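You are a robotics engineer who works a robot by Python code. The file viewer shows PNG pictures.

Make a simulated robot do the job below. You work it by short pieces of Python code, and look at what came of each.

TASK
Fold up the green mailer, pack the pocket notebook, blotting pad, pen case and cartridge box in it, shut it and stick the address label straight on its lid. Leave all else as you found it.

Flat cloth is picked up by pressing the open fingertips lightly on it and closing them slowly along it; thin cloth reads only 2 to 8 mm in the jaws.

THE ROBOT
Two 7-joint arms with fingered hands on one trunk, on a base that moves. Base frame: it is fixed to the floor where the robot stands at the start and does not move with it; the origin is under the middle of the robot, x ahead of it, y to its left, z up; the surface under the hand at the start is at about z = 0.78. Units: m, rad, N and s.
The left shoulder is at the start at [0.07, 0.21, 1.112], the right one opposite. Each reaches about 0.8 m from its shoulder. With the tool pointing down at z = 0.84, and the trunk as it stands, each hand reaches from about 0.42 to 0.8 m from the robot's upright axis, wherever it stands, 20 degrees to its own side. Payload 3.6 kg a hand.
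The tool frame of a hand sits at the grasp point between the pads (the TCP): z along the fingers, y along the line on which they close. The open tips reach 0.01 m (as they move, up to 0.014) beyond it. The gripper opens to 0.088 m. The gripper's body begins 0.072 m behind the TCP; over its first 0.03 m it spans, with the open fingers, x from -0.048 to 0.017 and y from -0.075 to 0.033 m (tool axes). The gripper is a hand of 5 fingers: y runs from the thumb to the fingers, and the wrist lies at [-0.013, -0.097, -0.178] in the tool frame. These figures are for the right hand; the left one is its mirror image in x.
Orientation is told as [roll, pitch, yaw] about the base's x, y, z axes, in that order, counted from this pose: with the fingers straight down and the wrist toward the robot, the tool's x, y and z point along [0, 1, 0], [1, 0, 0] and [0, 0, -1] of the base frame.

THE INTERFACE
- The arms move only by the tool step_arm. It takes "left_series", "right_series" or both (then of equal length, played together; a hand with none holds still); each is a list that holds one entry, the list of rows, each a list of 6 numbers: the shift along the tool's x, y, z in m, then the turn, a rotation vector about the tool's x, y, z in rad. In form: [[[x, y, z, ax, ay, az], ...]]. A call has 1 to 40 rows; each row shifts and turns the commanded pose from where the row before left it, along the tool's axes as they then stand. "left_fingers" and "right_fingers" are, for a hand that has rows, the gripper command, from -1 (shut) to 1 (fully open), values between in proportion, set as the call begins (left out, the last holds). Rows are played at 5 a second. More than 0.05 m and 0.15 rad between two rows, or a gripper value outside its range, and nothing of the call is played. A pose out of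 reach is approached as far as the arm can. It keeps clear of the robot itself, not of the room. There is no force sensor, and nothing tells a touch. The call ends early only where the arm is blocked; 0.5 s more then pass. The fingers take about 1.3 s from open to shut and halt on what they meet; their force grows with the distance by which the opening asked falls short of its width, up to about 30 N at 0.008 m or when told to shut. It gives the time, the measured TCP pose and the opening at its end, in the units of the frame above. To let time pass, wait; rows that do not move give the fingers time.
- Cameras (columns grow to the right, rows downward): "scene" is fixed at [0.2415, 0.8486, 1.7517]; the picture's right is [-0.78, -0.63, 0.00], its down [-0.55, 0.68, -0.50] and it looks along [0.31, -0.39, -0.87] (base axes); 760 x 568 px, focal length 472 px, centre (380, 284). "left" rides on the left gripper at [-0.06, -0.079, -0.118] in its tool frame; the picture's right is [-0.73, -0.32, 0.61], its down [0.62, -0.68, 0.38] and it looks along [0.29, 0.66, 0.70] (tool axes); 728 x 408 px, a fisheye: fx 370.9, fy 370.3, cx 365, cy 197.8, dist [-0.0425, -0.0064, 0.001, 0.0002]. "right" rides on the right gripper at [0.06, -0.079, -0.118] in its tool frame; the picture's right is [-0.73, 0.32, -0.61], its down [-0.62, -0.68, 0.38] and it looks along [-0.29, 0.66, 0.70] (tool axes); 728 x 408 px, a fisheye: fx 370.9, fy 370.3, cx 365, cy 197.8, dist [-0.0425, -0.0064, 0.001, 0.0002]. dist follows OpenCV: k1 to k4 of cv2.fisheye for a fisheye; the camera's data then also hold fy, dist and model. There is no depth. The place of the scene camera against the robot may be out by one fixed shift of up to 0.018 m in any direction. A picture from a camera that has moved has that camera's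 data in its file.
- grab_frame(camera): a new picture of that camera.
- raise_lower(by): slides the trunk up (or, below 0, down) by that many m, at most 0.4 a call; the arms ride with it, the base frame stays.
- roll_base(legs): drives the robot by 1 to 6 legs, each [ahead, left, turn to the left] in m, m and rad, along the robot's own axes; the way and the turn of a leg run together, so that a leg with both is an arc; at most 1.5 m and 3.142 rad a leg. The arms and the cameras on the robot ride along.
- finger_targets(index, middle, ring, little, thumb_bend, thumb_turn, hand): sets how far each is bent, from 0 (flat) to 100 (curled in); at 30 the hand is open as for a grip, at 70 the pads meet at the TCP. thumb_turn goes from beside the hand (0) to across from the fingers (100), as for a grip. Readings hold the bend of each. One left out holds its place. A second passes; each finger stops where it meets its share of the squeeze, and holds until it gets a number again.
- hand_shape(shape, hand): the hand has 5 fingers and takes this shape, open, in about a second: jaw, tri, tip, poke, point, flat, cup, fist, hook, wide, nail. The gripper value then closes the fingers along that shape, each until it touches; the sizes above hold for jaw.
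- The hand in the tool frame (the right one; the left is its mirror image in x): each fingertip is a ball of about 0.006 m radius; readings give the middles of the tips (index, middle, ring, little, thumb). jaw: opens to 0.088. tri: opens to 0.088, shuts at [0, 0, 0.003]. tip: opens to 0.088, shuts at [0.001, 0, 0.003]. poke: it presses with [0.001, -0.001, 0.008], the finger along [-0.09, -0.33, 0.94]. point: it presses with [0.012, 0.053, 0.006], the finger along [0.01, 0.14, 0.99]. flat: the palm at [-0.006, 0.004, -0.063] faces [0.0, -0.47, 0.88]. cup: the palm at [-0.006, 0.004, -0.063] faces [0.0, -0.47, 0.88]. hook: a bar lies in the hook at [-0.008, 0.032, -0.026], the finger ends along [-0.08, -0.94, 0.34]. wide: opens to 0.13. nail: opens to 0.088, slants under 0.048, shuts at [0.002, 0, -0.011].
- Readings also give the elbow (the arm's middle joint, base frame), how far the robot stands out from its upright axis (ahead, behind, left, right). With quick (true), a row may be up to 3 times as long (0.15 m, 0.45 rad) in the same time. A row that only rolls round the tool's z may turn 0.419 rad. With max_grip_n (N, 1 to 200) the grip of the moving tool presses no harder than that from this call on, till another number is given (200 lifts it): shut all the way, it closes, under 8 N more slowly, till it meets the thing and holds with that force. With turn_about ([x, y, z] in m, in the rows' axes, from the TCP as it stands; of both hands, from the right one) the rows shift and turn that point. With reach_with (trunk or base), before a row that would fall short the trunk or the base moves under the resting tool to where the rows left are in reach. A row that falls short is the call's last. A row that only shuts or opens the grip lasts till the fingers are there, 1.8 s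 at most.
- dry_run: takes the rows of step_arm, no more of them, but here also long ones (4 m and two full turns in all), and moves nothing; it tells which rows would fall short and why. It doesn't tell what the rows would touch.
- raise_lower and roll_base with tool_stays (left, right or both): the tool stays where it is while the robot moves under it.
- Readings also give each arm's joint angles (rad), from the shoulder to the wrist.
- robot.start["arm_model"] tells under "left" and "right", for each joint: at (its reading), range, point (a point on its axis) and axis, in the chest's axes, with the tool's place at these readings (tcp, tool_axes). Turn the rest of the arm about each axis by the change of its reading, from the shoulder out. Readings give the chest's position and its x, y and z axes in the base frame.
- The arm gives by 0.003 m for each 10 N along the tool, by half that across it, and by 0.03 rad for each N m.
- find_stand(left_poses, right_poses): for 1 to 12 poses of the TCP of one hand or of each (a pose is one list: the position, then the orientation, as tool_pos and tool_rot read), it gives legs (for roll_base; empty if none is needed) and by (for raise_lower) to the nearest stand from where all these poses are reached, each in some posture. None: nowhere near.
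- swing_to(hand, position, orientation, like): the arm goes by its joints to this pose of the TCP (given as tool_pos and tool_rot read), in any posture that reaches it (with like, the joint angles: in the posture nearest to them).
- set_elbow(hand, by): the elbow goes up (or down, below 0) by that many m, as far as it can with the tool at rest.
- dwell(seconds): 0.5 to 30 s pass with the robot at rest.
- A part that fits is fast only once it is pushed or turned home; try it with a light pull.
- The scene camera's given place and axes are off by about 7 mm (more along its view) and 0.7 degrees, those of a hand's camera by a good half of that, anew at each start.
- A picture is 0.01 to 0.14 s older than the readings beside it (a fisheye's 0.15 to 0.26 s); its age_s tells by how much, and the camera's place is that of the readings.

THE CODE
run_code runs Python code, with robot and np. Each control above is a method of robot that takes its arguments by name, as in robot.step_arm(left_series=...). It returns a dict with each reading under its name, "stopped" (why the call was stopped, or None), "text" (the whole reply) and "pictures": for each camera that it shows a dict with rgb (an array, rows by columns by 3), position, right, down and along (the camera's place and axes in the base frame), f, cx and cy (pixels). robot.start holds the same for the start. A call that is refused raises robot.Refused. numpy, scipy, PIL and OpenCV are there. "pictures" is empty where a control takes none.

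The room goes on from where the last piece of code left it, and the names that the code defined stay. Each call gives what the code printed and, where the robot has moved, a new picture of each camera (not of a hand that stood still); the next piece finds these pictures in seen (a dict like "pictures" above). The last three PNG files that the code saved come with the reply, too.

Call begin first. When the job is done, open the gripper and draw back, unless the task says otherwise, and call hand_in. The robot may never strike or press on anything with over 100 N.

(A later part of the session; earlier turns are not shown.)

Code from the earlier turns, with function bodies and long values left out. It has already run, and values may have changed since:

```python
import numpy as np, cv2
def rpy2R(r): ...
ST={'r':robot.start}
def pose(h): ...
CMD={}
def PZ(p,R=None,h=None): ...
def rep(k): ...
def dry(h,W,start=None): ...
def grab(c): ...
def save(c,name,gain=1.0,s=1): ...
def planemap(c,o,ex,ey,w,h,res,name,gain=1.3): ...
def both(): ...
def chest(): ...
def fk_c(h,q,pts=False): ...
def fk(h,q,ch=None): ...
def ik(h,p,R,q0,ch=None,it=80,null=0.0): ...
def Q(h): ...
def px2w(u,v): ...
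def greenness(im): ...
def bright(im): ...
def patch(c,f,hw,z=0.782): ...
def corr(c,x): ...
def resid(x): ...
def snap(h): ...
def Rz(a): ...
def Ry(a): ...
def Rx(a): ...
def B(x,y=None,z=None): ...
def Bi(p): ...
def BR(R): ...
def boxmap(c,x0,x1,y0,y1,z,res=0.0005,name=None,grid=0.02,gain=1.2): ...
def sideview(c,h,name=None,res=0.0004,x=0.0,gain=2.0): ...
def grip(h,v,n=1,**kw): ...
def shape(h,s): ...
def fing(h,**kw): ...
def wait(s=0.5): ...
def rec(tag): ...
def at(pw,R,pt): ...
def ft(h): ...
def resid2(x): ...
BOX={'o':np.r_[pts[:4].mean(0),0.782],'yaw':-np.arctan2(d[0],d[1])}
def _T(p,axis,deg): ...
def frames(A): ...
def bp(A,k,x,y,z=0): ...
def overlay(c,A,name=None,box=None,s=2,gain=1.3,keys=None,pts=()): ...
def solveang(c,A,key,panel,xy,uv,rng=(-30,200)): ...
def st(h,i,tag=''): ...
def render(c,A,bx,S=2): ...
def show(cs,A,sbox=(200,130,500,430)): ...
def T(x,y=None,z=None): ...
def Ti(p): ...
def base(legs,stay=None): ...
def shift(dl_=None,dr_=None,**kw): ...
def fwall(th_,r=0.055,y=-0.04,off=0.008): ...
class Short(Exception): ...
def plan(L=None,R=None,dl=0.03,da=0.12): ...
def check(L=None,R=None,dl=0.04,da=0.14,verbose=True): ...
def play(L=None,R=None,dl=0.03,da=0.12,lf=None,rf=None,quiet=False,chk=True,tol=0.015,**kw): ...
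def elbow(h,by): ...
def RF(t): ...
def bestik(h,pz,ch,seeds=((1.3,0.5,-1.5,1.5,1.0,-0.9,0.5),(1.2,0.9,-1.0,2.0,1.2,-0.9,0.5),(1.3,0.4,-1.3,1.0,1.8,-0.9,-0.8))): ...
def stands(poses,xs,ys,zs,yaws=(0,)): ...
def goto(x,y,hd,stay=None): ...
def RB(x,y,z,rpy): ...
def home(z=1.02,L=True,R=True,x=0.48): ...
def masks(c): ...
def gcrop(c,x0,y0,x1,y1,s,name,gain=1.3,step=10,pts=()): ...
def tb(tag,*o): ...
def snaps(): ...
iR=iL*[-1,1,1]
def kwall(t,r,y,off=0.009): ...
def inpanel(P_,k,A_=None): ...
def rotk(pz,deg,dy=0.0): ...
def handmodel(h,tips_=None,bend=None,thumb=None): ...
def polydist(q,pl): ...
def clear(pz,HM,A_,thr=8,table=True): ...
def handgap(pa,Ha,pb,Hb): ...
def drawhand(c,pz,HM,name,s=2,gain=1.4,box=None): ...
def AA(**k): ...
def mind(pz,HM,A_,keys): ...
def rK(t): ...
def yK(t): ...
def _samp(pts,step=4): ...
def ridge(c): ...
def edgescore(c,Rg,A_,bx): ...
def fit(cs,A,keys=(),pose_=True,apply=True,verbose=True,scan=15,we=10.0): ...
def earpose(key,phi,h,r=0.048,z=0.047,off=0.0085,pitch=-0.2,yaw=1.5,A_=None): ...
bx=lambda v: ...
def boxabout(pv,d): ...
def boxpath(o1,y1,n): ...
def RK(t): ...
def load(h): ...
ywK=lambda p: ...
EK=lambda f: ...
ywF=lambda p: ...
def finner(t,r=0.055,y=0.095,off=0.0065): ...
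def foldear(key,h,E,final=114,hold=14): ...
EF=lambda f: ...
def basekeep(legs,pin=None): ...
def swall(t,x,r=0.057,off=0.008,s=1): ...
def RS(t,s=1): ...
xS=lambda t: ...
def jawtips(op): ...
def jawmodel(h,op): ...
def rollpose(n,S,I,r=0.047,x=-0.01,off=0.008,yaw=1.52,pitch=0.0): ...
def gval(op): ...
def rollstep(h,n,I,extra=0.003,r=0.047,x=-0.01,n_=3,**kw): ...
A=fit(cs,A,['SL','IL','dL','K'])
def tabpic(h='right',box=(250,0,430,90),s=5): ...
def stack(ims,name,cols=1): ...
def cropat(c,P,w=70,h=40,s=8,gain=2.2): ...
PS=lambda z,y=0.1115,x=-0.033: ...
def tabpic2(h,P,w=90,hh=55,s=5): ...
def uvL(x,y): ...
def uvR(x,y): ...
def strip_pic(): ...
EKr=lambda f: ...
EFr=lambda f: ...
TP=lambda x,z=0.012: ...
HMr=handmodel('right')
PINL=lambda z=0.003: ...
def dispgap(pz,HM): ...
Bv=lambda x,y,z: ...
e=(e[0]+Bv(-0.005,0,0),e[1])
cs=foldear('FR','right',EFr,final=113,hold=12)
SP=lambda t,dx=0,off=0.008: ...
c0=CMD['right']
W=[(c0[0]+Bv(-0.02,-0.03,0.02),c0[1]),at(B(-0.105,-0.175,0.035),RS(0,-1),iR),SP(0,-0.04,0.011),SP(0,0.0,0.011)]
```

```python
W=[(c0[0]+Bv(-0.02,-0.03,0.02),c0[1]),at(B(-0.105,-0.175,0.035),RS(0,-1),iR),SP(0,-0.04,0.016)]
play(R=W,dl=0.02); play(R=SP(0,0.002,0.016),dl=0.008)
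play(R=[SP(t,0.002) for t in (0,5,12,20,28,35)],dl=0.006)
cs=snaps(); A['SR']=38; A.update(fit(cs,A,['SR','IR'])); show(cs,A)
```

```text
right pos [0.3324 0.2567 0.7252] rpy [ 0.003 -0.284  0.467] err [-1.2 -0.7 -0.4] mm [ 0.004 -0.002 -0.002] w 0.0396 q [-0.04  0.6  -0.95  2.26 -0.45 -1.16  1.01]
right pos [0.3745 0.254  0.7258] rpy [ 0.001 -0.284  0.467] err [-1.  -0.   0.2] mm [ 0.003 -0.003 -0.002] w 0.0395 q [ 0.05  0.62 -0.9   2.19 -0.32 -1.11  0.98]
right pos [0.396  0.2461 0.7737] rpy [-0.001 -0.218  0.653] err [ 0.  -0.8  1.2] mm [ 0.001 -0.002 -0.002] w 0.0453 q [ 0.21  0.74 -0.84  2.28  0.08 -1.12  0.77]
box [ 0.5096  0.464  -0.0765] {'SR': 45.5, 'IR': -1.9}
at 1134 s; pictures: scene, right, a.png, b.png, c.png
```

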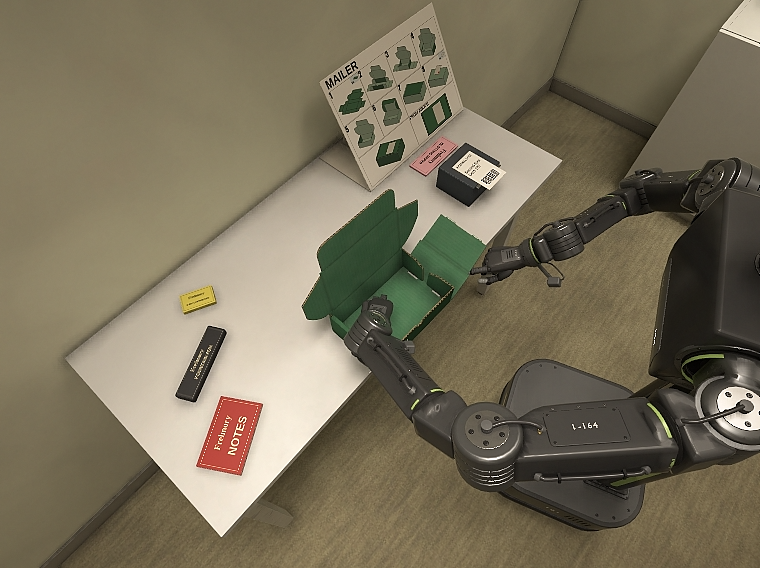

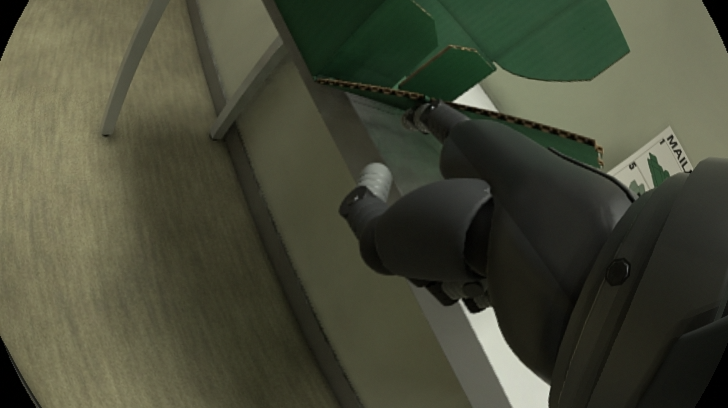

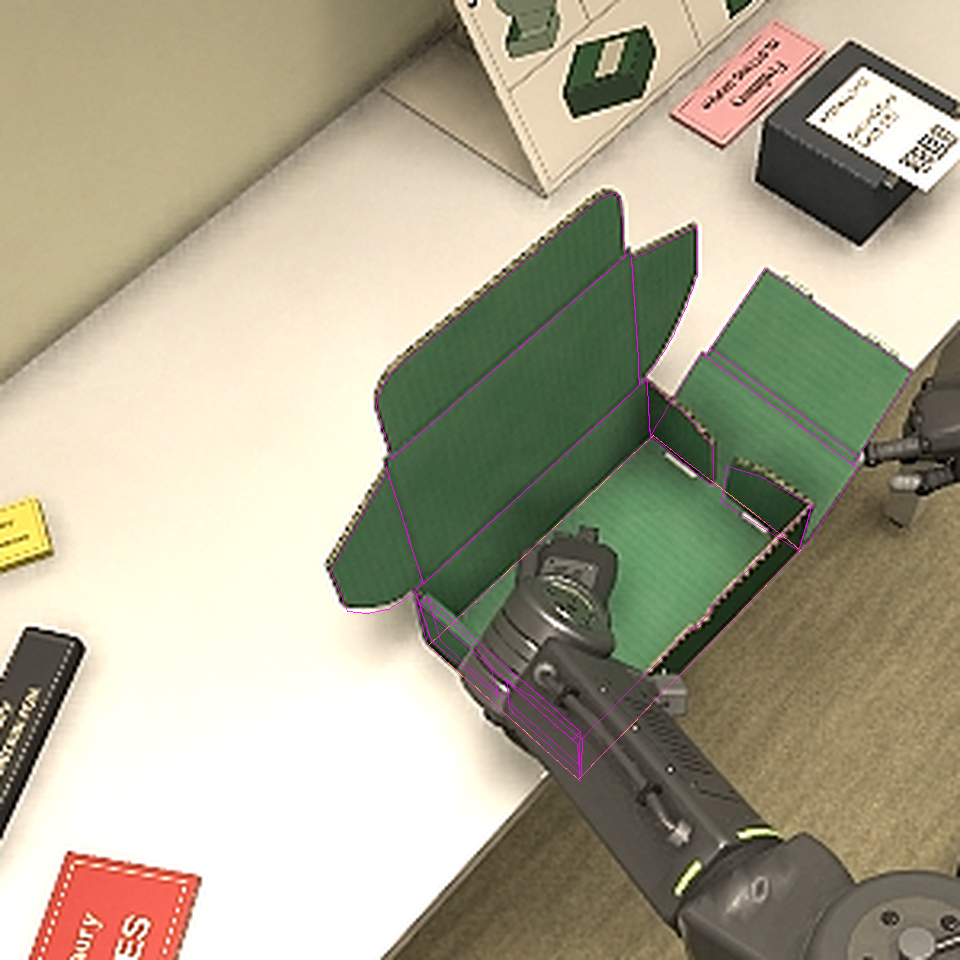

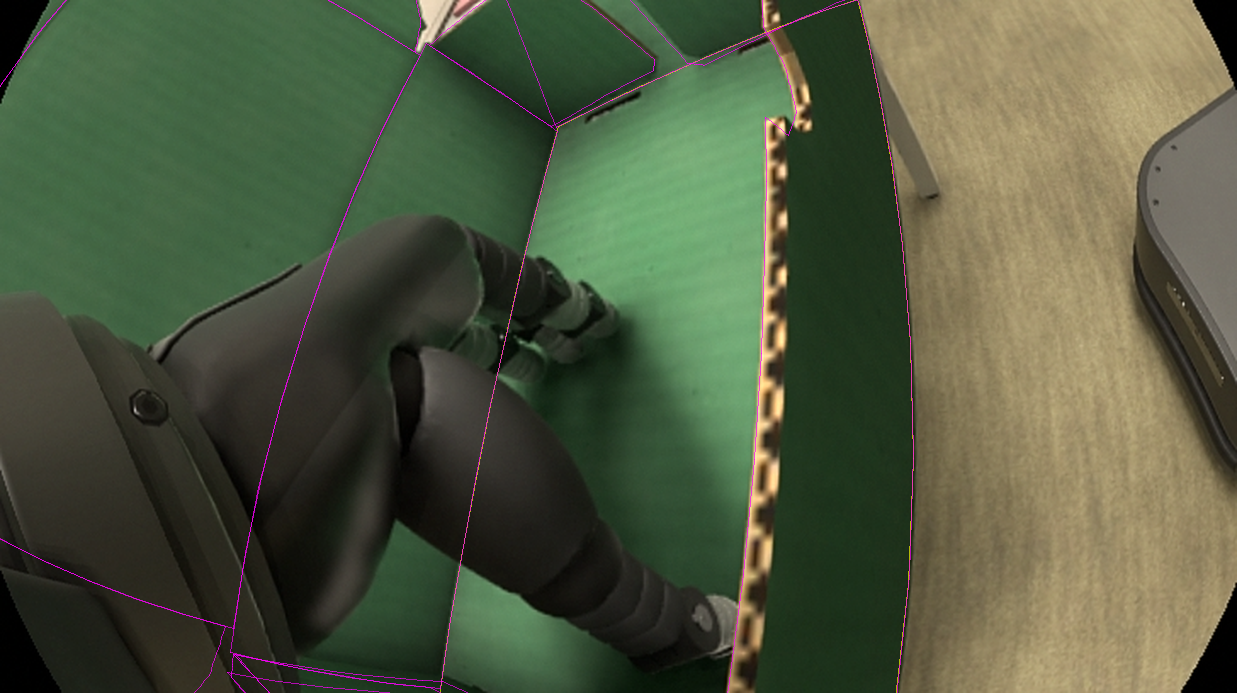

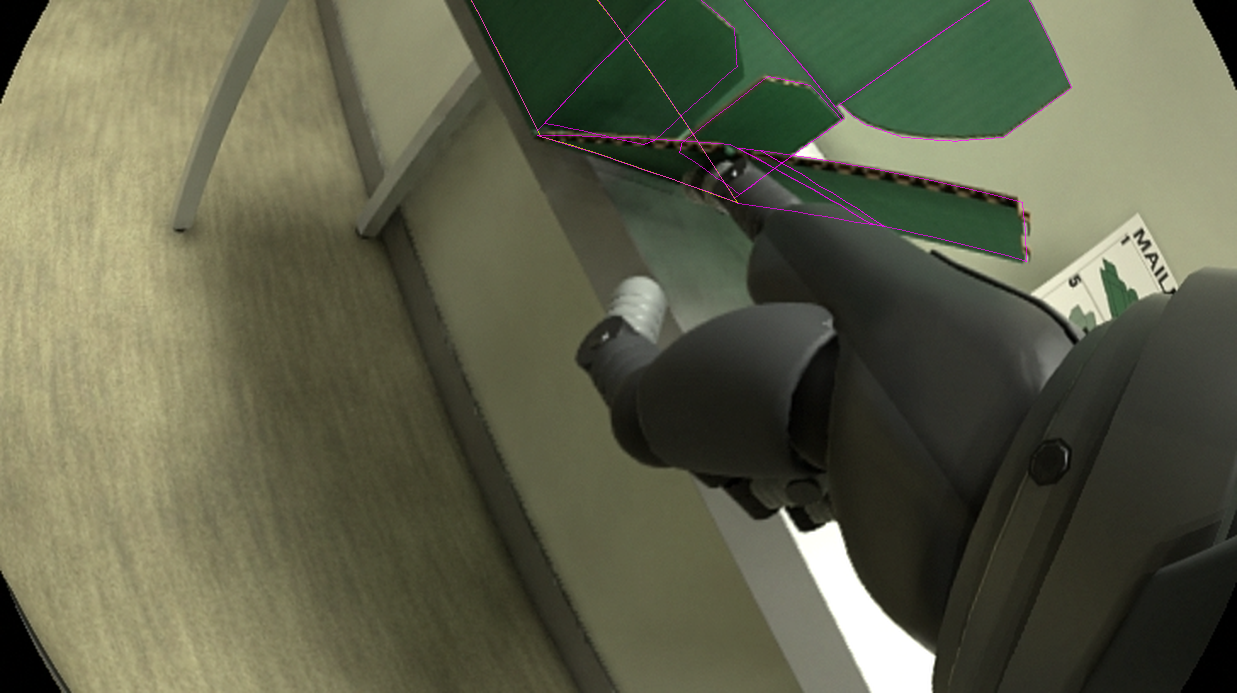

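```python
print(ST['r']['right_elbow']); keep=CMD['right']
elbow('right',0.25); play(R=keep,dl=0.005,quiet=True)
print(check(R=[SP(t) for t in (45,55,65,75,85,91)]))
play(R=[SP(t) for t in (45,55,65,75,85,91)],dl=0.006)
print(ST['r']['right_elbow'])
cs=snaps(); A['SR']=90; A.update(fit(cs,A,['SR','IR'])); show(cs,A)
```

```text
[0.2136, -0.1203, 0.8881]
right elbow [0.3923, -0.0307, 1.1288] [ 1.7   0.57 -2.53  2.28 -0.06 -1.09  2.13]
check 6 ok
{}
right pos [0.4447 0.2665 0.8131] rpy [-0.001 -0.102  1.273] err [-1.8  0.7  0.9] mm [ 0.002 -0.002 -0.001] w 0.036 q [ 1.92  0.63 -2.52  2.    0.33 -0.18  1.39]
[0.38, -0.05, 1.1848]
box [ 0.5081  0.4633 -0.084 ] {'SR': 92.6, 'IR': -1.9}
at 1144 s; pictures: scene, right, a.png, b.png, c.png
```

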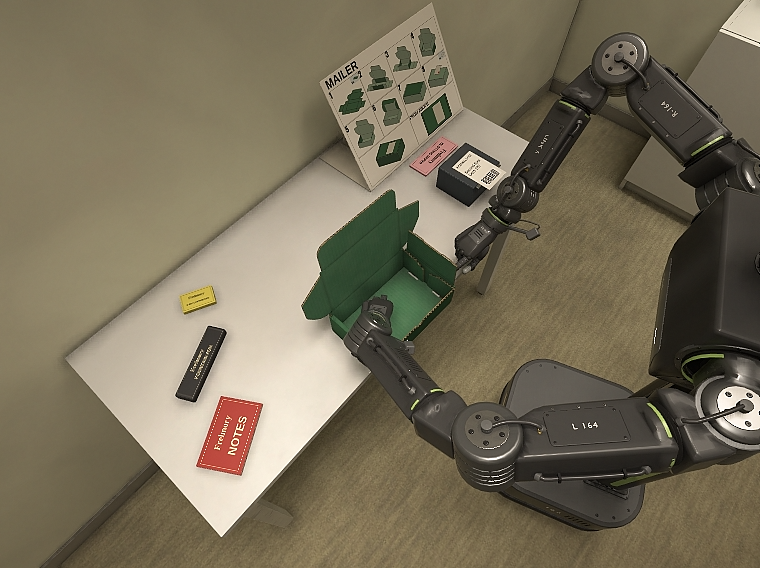

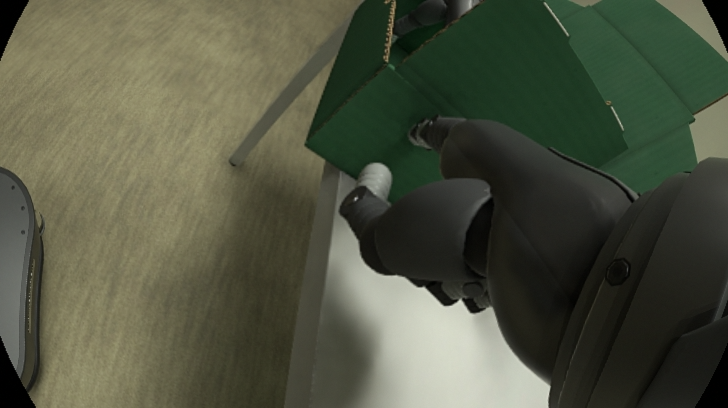

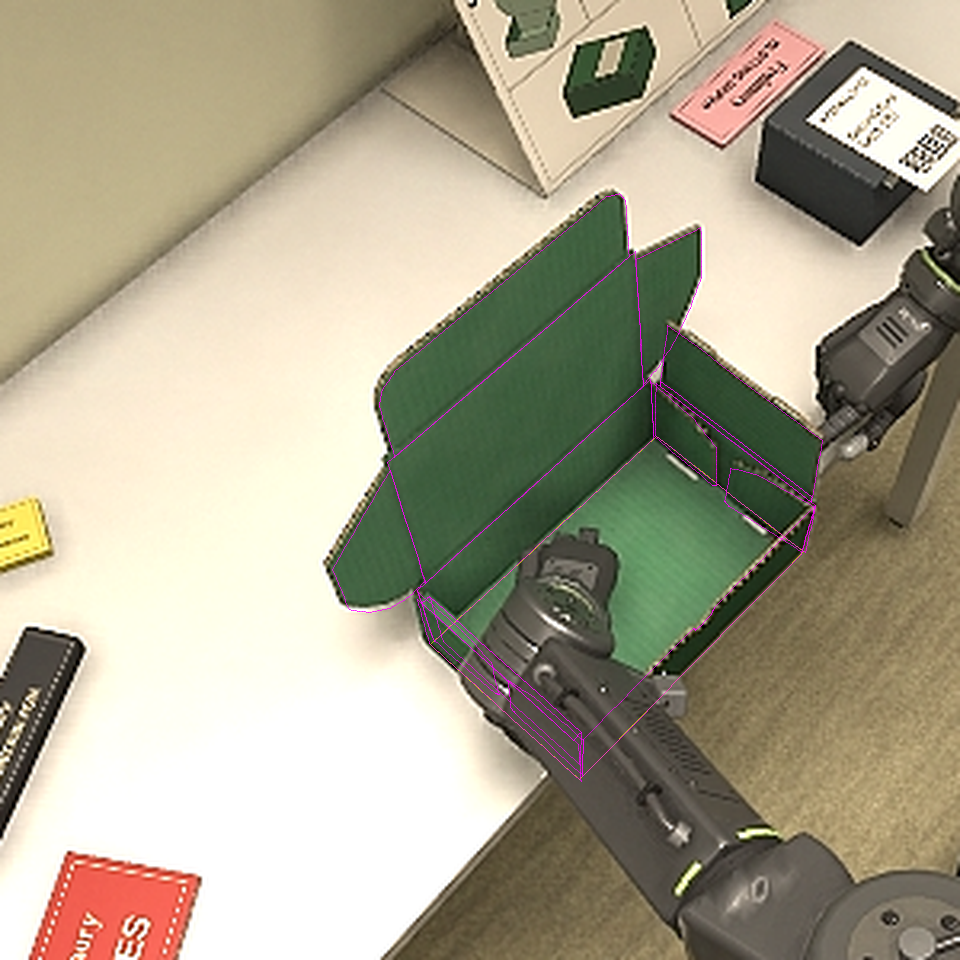

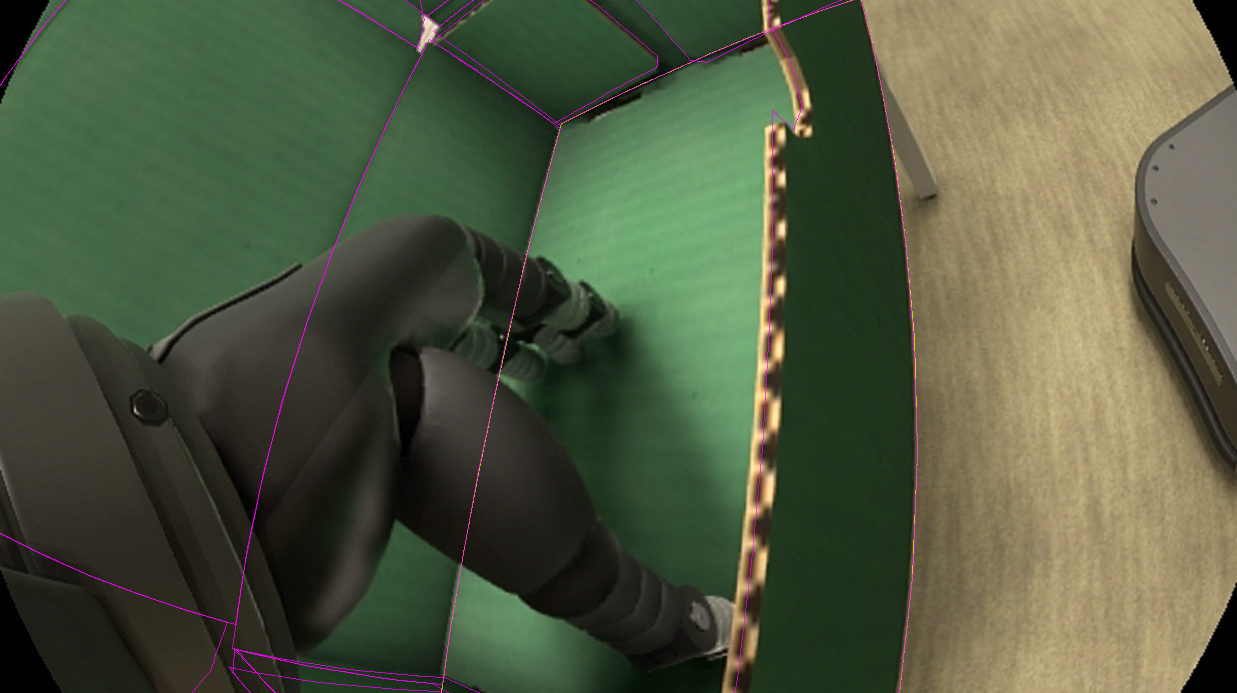

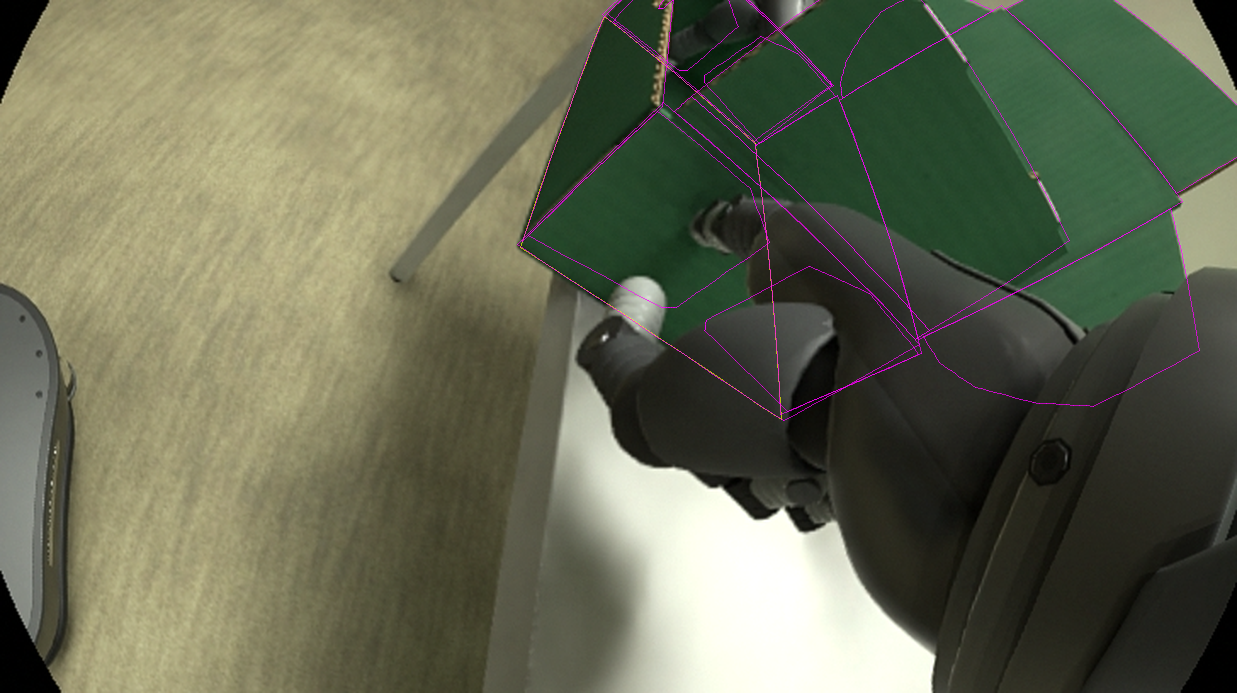

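```python
wait(15)
play(R=[SP(80),(SP(80)[0]+Bv(-0.01,-0.03,0.01),SP(80)[1]),(SP(80)[0]+Bv(-0.02,-0.05,0.07),SP(80)[1])],dl=0.015)
shape('right','jaw'); grip('right',1.0); 
cs=snaps(); A['SR']=72; A['IR']=0; A.update(FR=97,KR=94); A.update(fit(cs,A,['SR','IR','F','K']))
HMl=handmodel('left'); pL=pose('left')
for S,I in [(A['SR']-5,0),(80,5),(90,15),(90,40),(90,65),(90,90),(90,110),(90,130),(90,150)]:
    pz,op=rollpose('R',S,I); HJ=jawmodel('right',op); a=AA(SR=S,IR=I)
    print(round(S),I,round(op,3),clear(pz,HJ,a,thr=6),'| pin',clear(pL,HMl,a,thr=12,table=False),handgap(pz,HJ,pL,HMl))
show(cs,A)
```

```text
right pos [0.41   0.2096 0.8816] rpy [-0.003 -0.1    1.21 ] err [-2.8  1.9  1.7] mm [-0.001 -0.003  0.005] w 0.0394 q [ 2.19  0.94 -2.56  2.3   0.93 -0.32  0.77]
box [ 0.5066  0.4704 -0.1271] {'SR': 64.5, 'IR': -1.1, 'F': 89.3, 'K': 84.1}
60 0 0.088 ['IR:index -8'] | pin ['floor:middle 2'] middle-indexP 181
80 5 0.088 ['IR:index -0'] | pin ['floor:middle 2'] middle-indexP 143
90 15 0.088 ['IR:index -0'] | pin ['floor:middle 2'] middle-indexP 115
90 40 0.088 ['IR:index 0'] | pin ['floor:middle 2'] middle-indexP 93
90 65 0.088 ['IR:index 0'] | pin ['floor:middle 2'] middle-indexP 72
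90 90 0.088 ['IR:index 0'] | pin ['floor:middle 2'] middle-indexP 57
90 110 0.049 ['SR:thumb 0', 'sR:thumb 0', 'IR:middle 0'] | pin ['floor:middle 2'] middle-indexP 51
90 130 0.044 ['SR:thumbP -3', 'sR:thumbP -2', 'IR:middle -0'] | pin ['floor:middle 2'] middleP-indexP 50
90 150 0.034 ['SR:thumbP -2', 'sR:thumbP 0', 'IR:middle -0'] | pin ['floor:middle 2'] middleP-indexP 53
at 1166 s; pictures: scene, right, a.png, b.png, c.png
```

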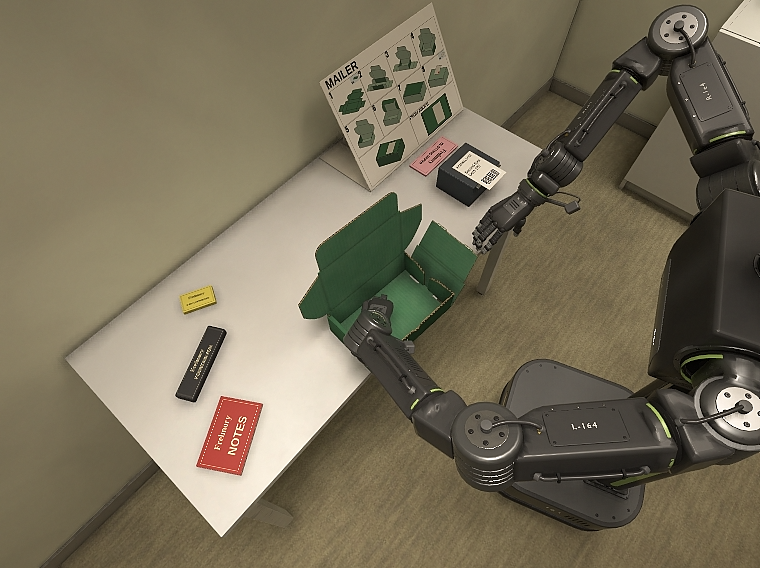

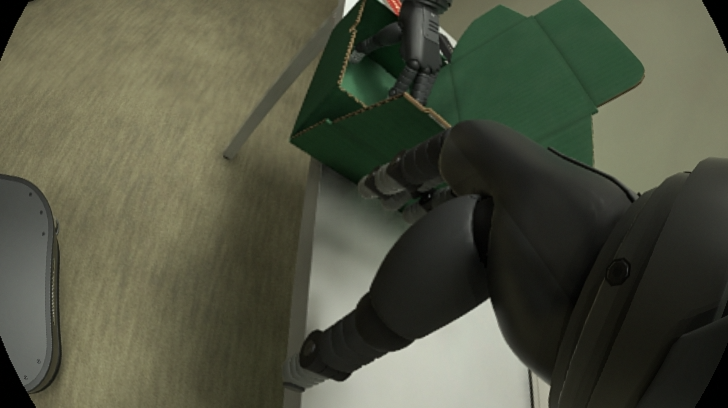

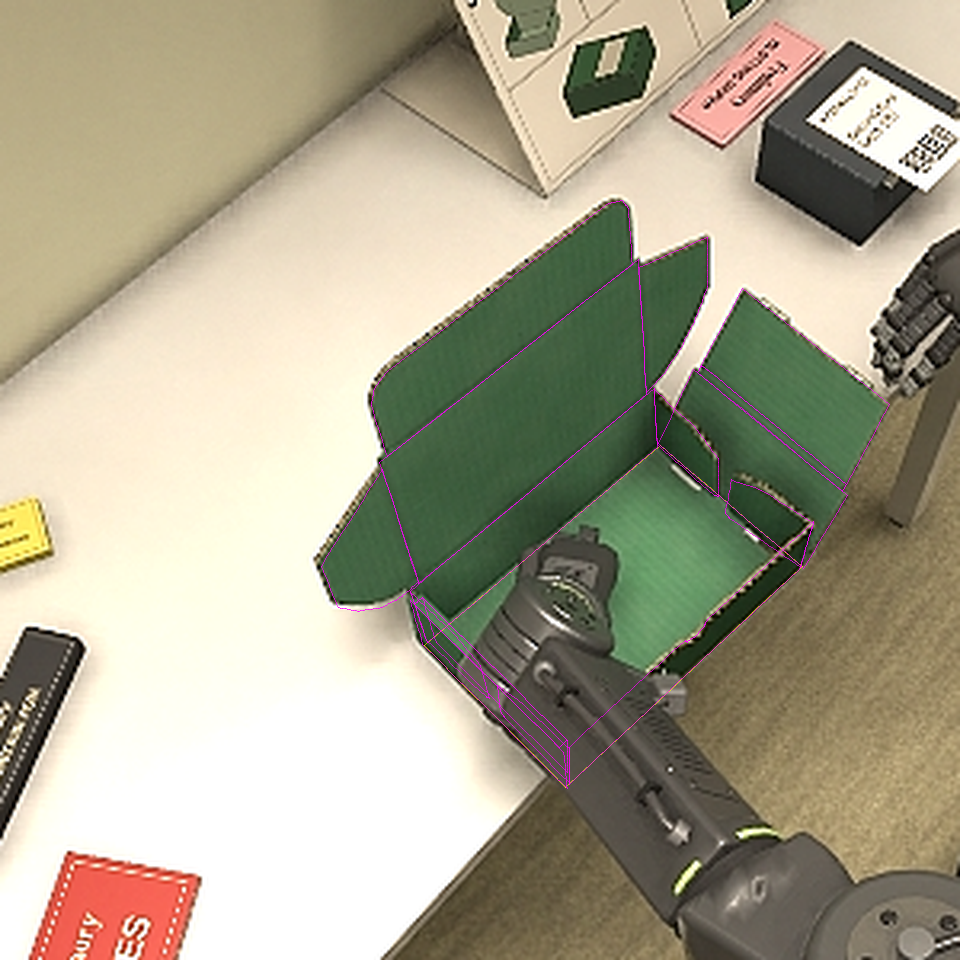

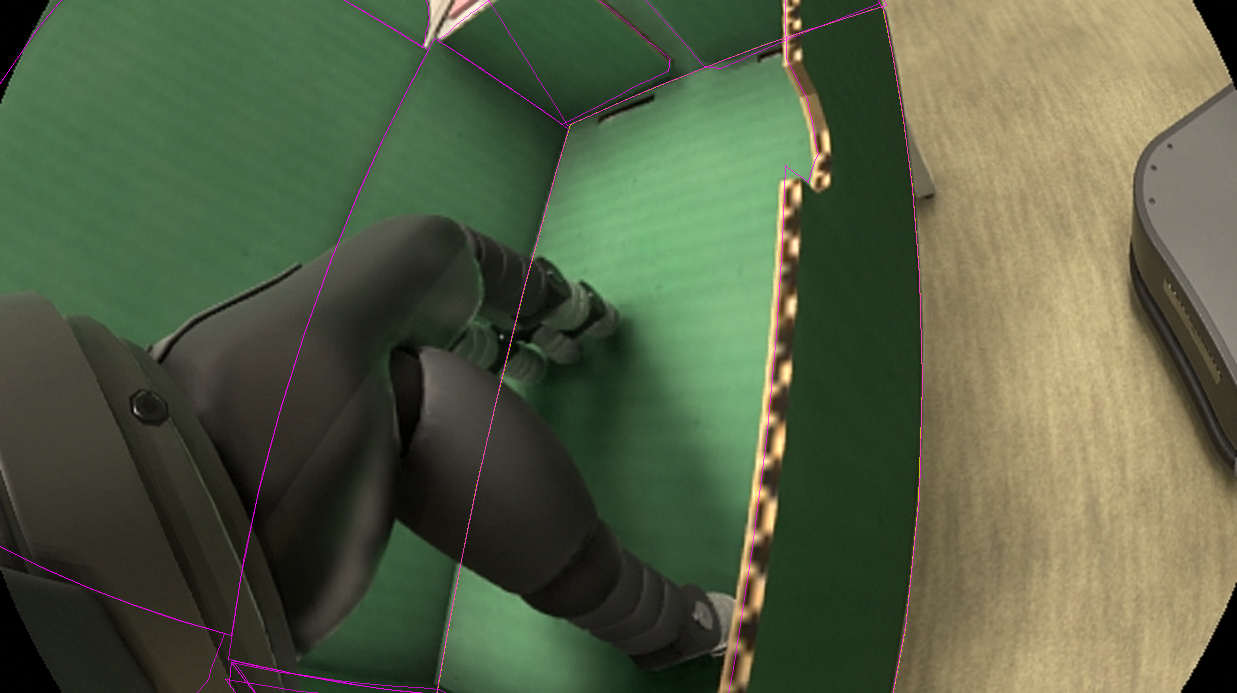

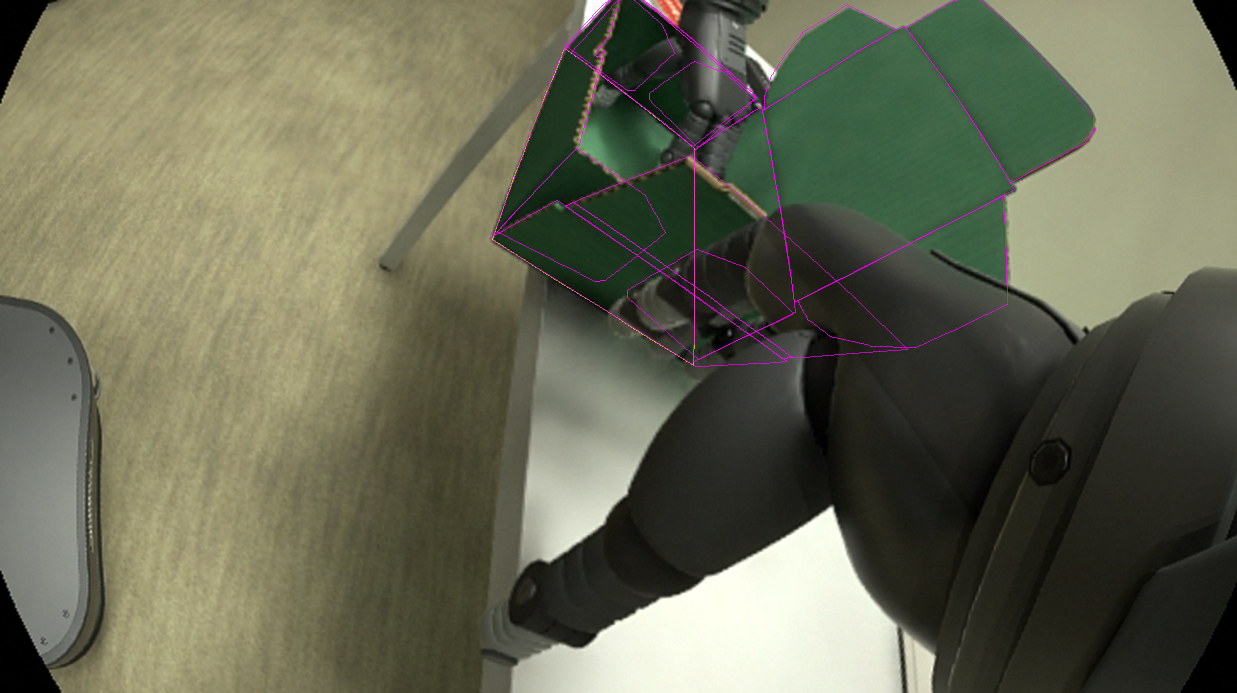

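```python
play(L=(CMD['left'][0]+[0,0,0.018],CMD['left'][1]),dl=0.006,quiet=True)
mR=np.array(ft('right')[1]); Rn=BR(rpy2R([0,-0.35,0.35])); HMr=handmodel('right')
NP=lambda x,z=0.014: at(B(x,-0.085,z),Rn,mR)
print(clear(NP(-0.082),HMr,A),handgap(NP(-0.06),HMr,pose('left'),HMl))
play(R=[(CMD['right'][0]+Bv(-0.06,0.0,-0.01),BR(rpy2R([0,-0.25,0.7]))),NP(-0.105,0.03),NP(-0.086)],dl=0.025)
play(R=NP(-0.060),dl=0.004)
play(R=[NP(-0.09),NP(-0.11,0.06)],dl=0.02,quiet=True)
BOX['yaw']+=0.08; BOX['o']=BOX['o']+[0.01,0,0]
cs=snaps(); A.update(fit(cs,A,['SR'],scan=3)); A.update(fit(cs,A,['SR','F','K'],scan=3)); show(cs,A)
print('overhang right',Ti(B(-0.0728,-0.115,0))[0]+0.1705,'centre',Ti(B(-0.0728,0,0))[0]+0.1705)
```

```text
['F:ring -2', 'FR:little 3'] index-index 96
Traceback (most recent call last):
  File "code131", line 5, in <module>
    play(R=[(CMD['right'][0]+Bv(-0.06,0.0,-0.01),BR(rpy2R([0,-0.25,0.7]))),NP(-0.105,0.03),NP(-0.086)],dl=0.025)
    ~~~~^^^^^^^^^^^^^^^^^^^^^^^^^^^^^^^^^^^^^^^^^^^^^^^^^^^^^^^^^^^^^^^^^^^^^^^^^^^^^^^^^^^^^^^^^^^^^^^^^^^^^^^^
Short: dry run: {'right hand would fall short': 'row 4, 5, 6 (row 4: joint 4 at its end (1 is at the shoulder); short by 0.011 m and 0.105 rad; another posture of the arm reaches the last pose; with reach_with the robot looks for a place from which the rows are in reach)'}
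at 1169 s; pictures: scene, left
```

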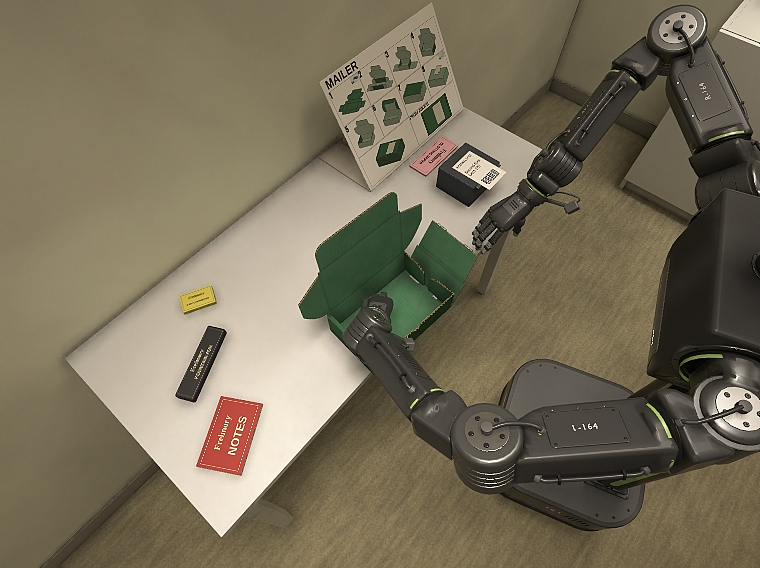

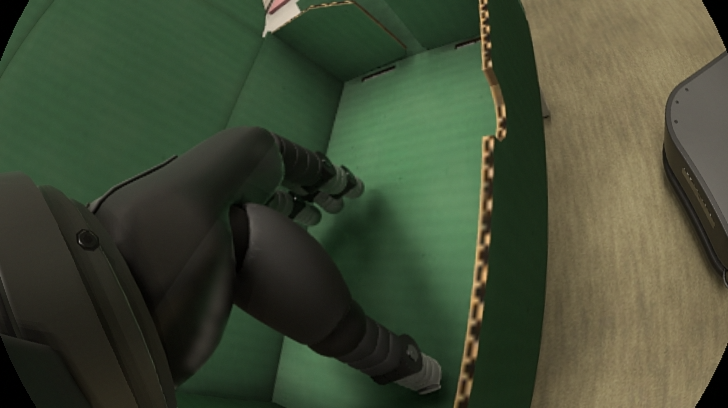

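```python
Rl=BR(rpy2R([0,-0.02,-0.8])); HMl=handmodel('left')
for x in (-0.005,0.005,0.010,0.015): print(x,clear((B(x,-0.04,0.013),Rl),HMl,A,thr=7,table=False))
play(L=[(B(-0.005,0.0,0.018),Rl),(B(-0.003,-0.04,0.013),Rl)],dl=0.015)
play(L=(B(0.025,-0.04,0.013),Rl),dl=0.004)
play(L=(B(0.008,-0.0,0.016),Rl),dl=0.015,quiet=True)
BOX['yaw']+=0.06; BOX['o']=BOX['o']+[0.012,0,0]
cs=snaps(); A.update(fit(cs,A,['SR'],scan=3)); A.update(fit(cs,A,['SR','F','K'],scan=3)); show(cs,A)
print('overhang right',Ti(B(-0.0728,-0.115,0))[0]+0.1705,'centre',Ti(B(-0.0728,0,0))[0]+0.1705)
```

```text
-0.005 ['floor:middle 5']
0.005 ['floor:middle 5', 'K:little 5']
0.01 ['floor:middle 5', 'K:little -0']
0.015 ['floor:middle 5', 'K:little -5']
left pos [0.4969 0.4331 0.7951] rpy [ 0.003 -0.015 -0.927] err [-1.7  2.   0.1] mm [0.006 0.001 0.   ] w 0.0871 q [ 1.54  0.52 -2.02  1.41  2.02 -0.5  -0.61]
left pos [0.5237 0.4302 0.7946] rpy [ 0.003 -0.015 -0.927] err [-2.6  2.6 -0.4] mm [0.006 0.001 0.   ] w 0.0871 q [ 1.48  0.44 -1.95  1.25  2.07 -0.57 -0.69]
box [ 0.5186  0.4674 -0.0953] {'SR': 63.8}
box [ 0.5186  0.4678 -0.0953] {'SR': 63.8, 'F': 89.3, 'K': 84.5}
overhang right -0.02225336011867915 centre -0.015576152862508158
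at 1174 s; pictures: scene, left, a.png, b.png, c.png
```

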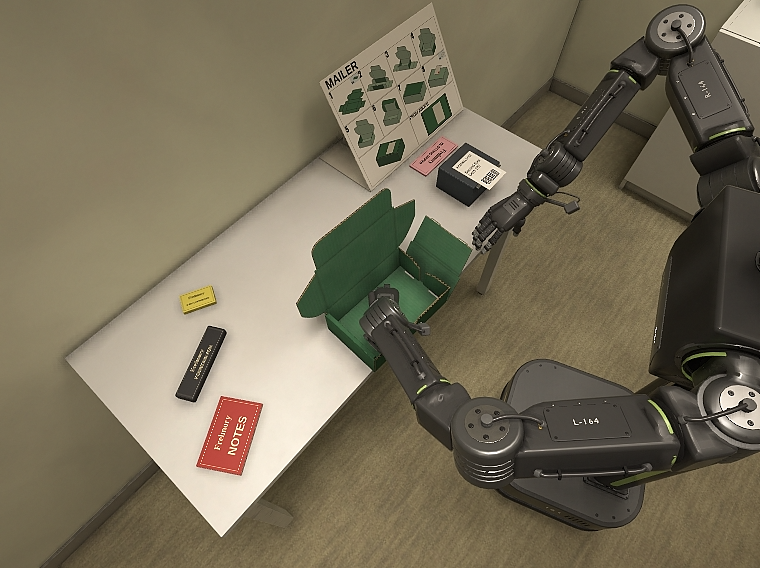

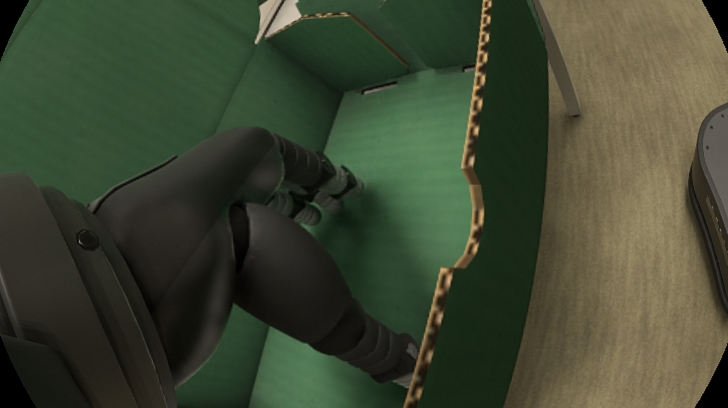

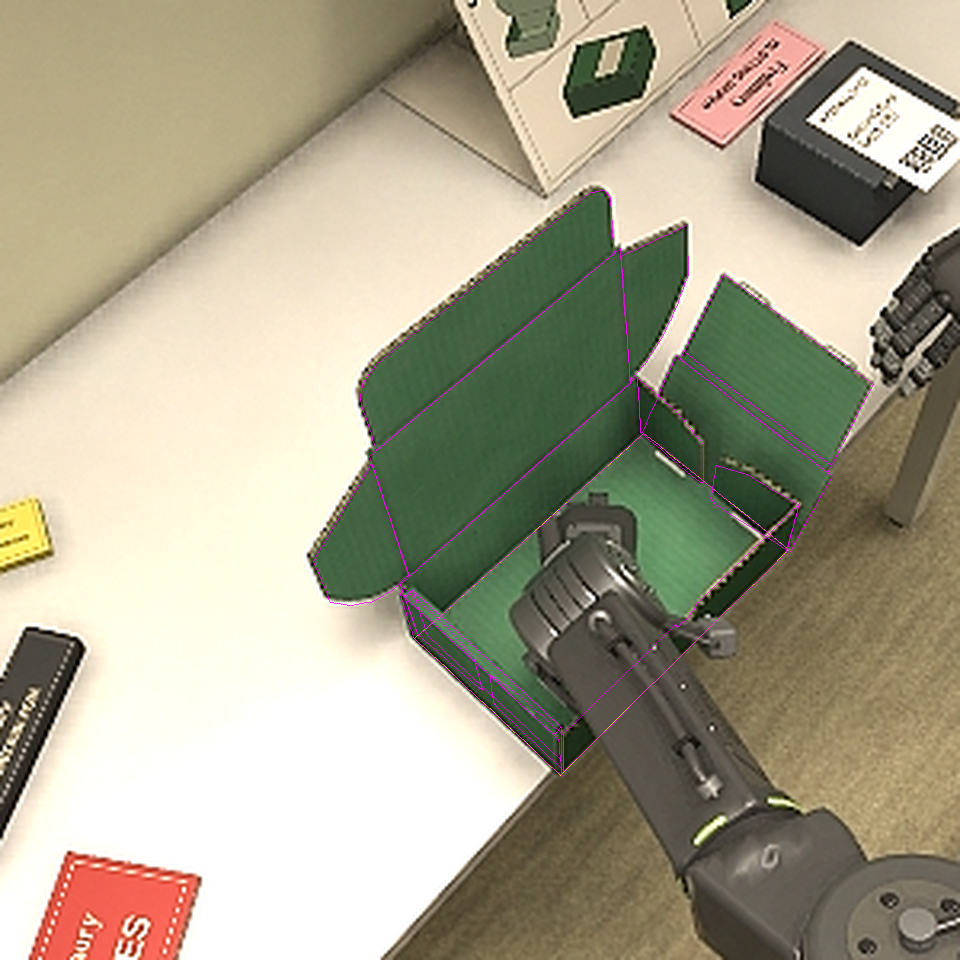

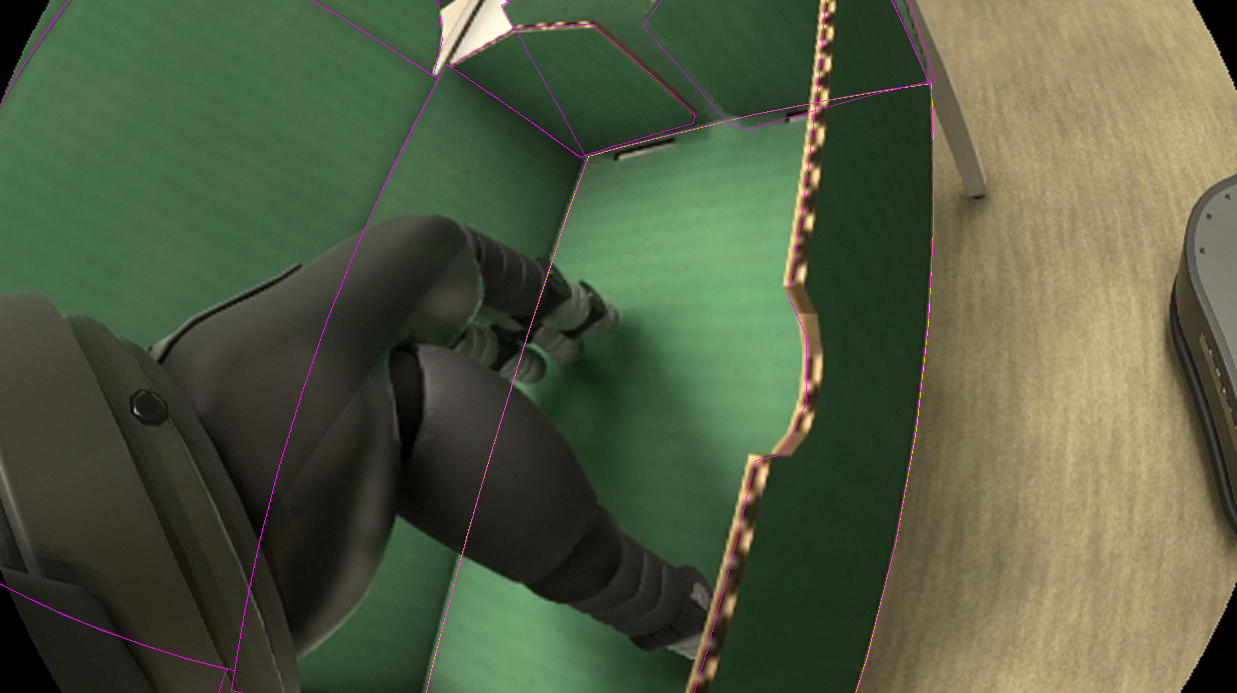

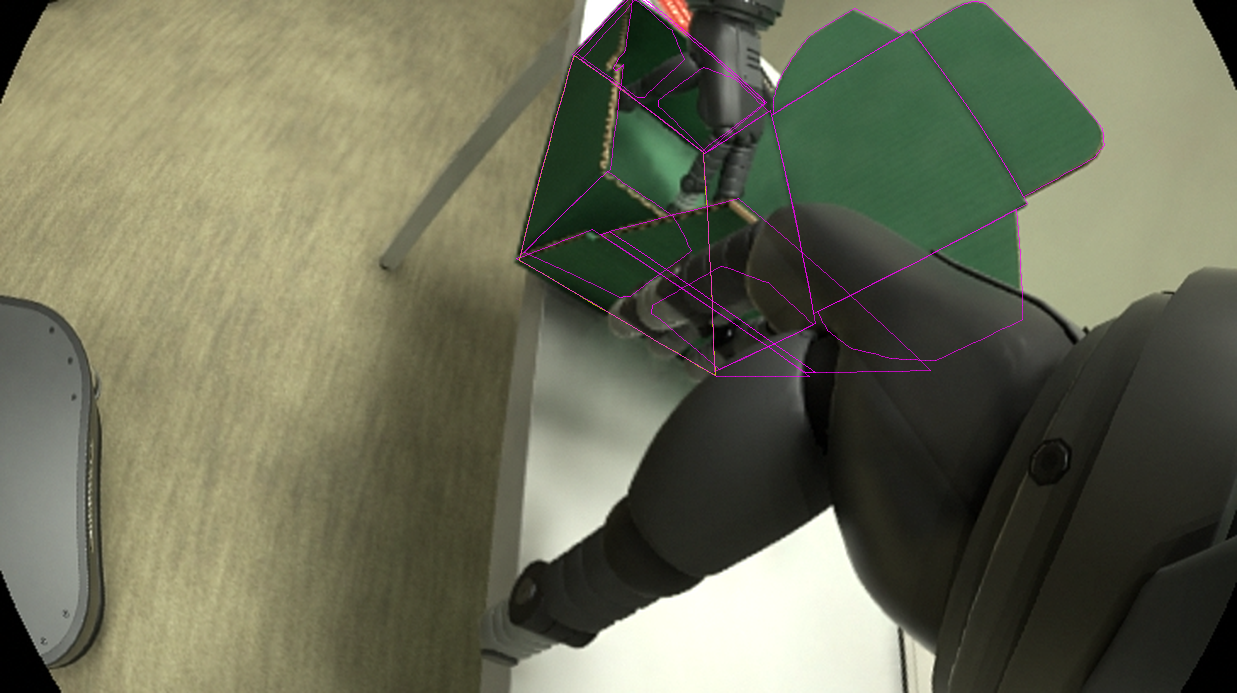

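```python
PINL=lambda z=0.003:(B(-0.003,0.038,z),BR(rpy2R([0,-0.02,-1.0])))
play(L=[PINL(0.016)],dl=0.015,quiet=True); play(L=PINL(0.002),dl=0.004)
RP=lambda S,I,r=0.047: rollpose('R',S,I,r=r,pitch=-0.06)[0]
HJ=jawmodel('right',0.088)
w0=RP(50,0,0.07); print(clear(w0,HJ,A),dispgap(w0,HJ))
play(R=[(w0[0]+Bv(-0.04,-0.015,0.0),w0[1]),w0],dl=0.025)
play(R=[RP(*a) for a in [(60,0,0.064),(70,0,0.058),(85,3,0.055),(90,15,0.05),(90,28),(90,40),(90,52),(90,65),(90,78),(90,90)]],dl=0.008)
cs=snaps(); A.update(SR=90,IR=90,dR=0); A.update(fit(cs,A,['SR','IR'],scan=9)); show(cs,A)
```

```text
left pos [0.5188 0.5087 0.7901] rpy [ 0.004 -0.03  -1.093] err [-0.4  2.8  6.1] mm [-0.007 -0.008  0.002] w 0.0815 q [ 1.35  0.53 -1.72  1.04  2.19 -0.87 -1.17]
[] 57
right pos [0.4771 0.2023 0.8931] rpy [-0.004 -0.058  1.431] err [-3.3  2.9  0.6] mm [-0.003 -0.004  0.006] w 0.0868 q [ 1.94  0.98 -2.22  1.94  2.   -0.52 -0.53]
right pos [0.4925 0.3567 0.8703] rpy [-0.005 -0.062  1.43 ] err [-2.6  2.9  1.5] mm [ 0.001 -0.005  0.005] w 0.0869 q [ 1.77  0.5  -2.11  1.64  1.88 -0.42 -0.22]
box [ 0.5186  0.467  -0.0935] {'SR': 88.5, 'IR': 90.0}
at 1186 s; pictures: scene, right, left, a.png, b.png, c.png
```

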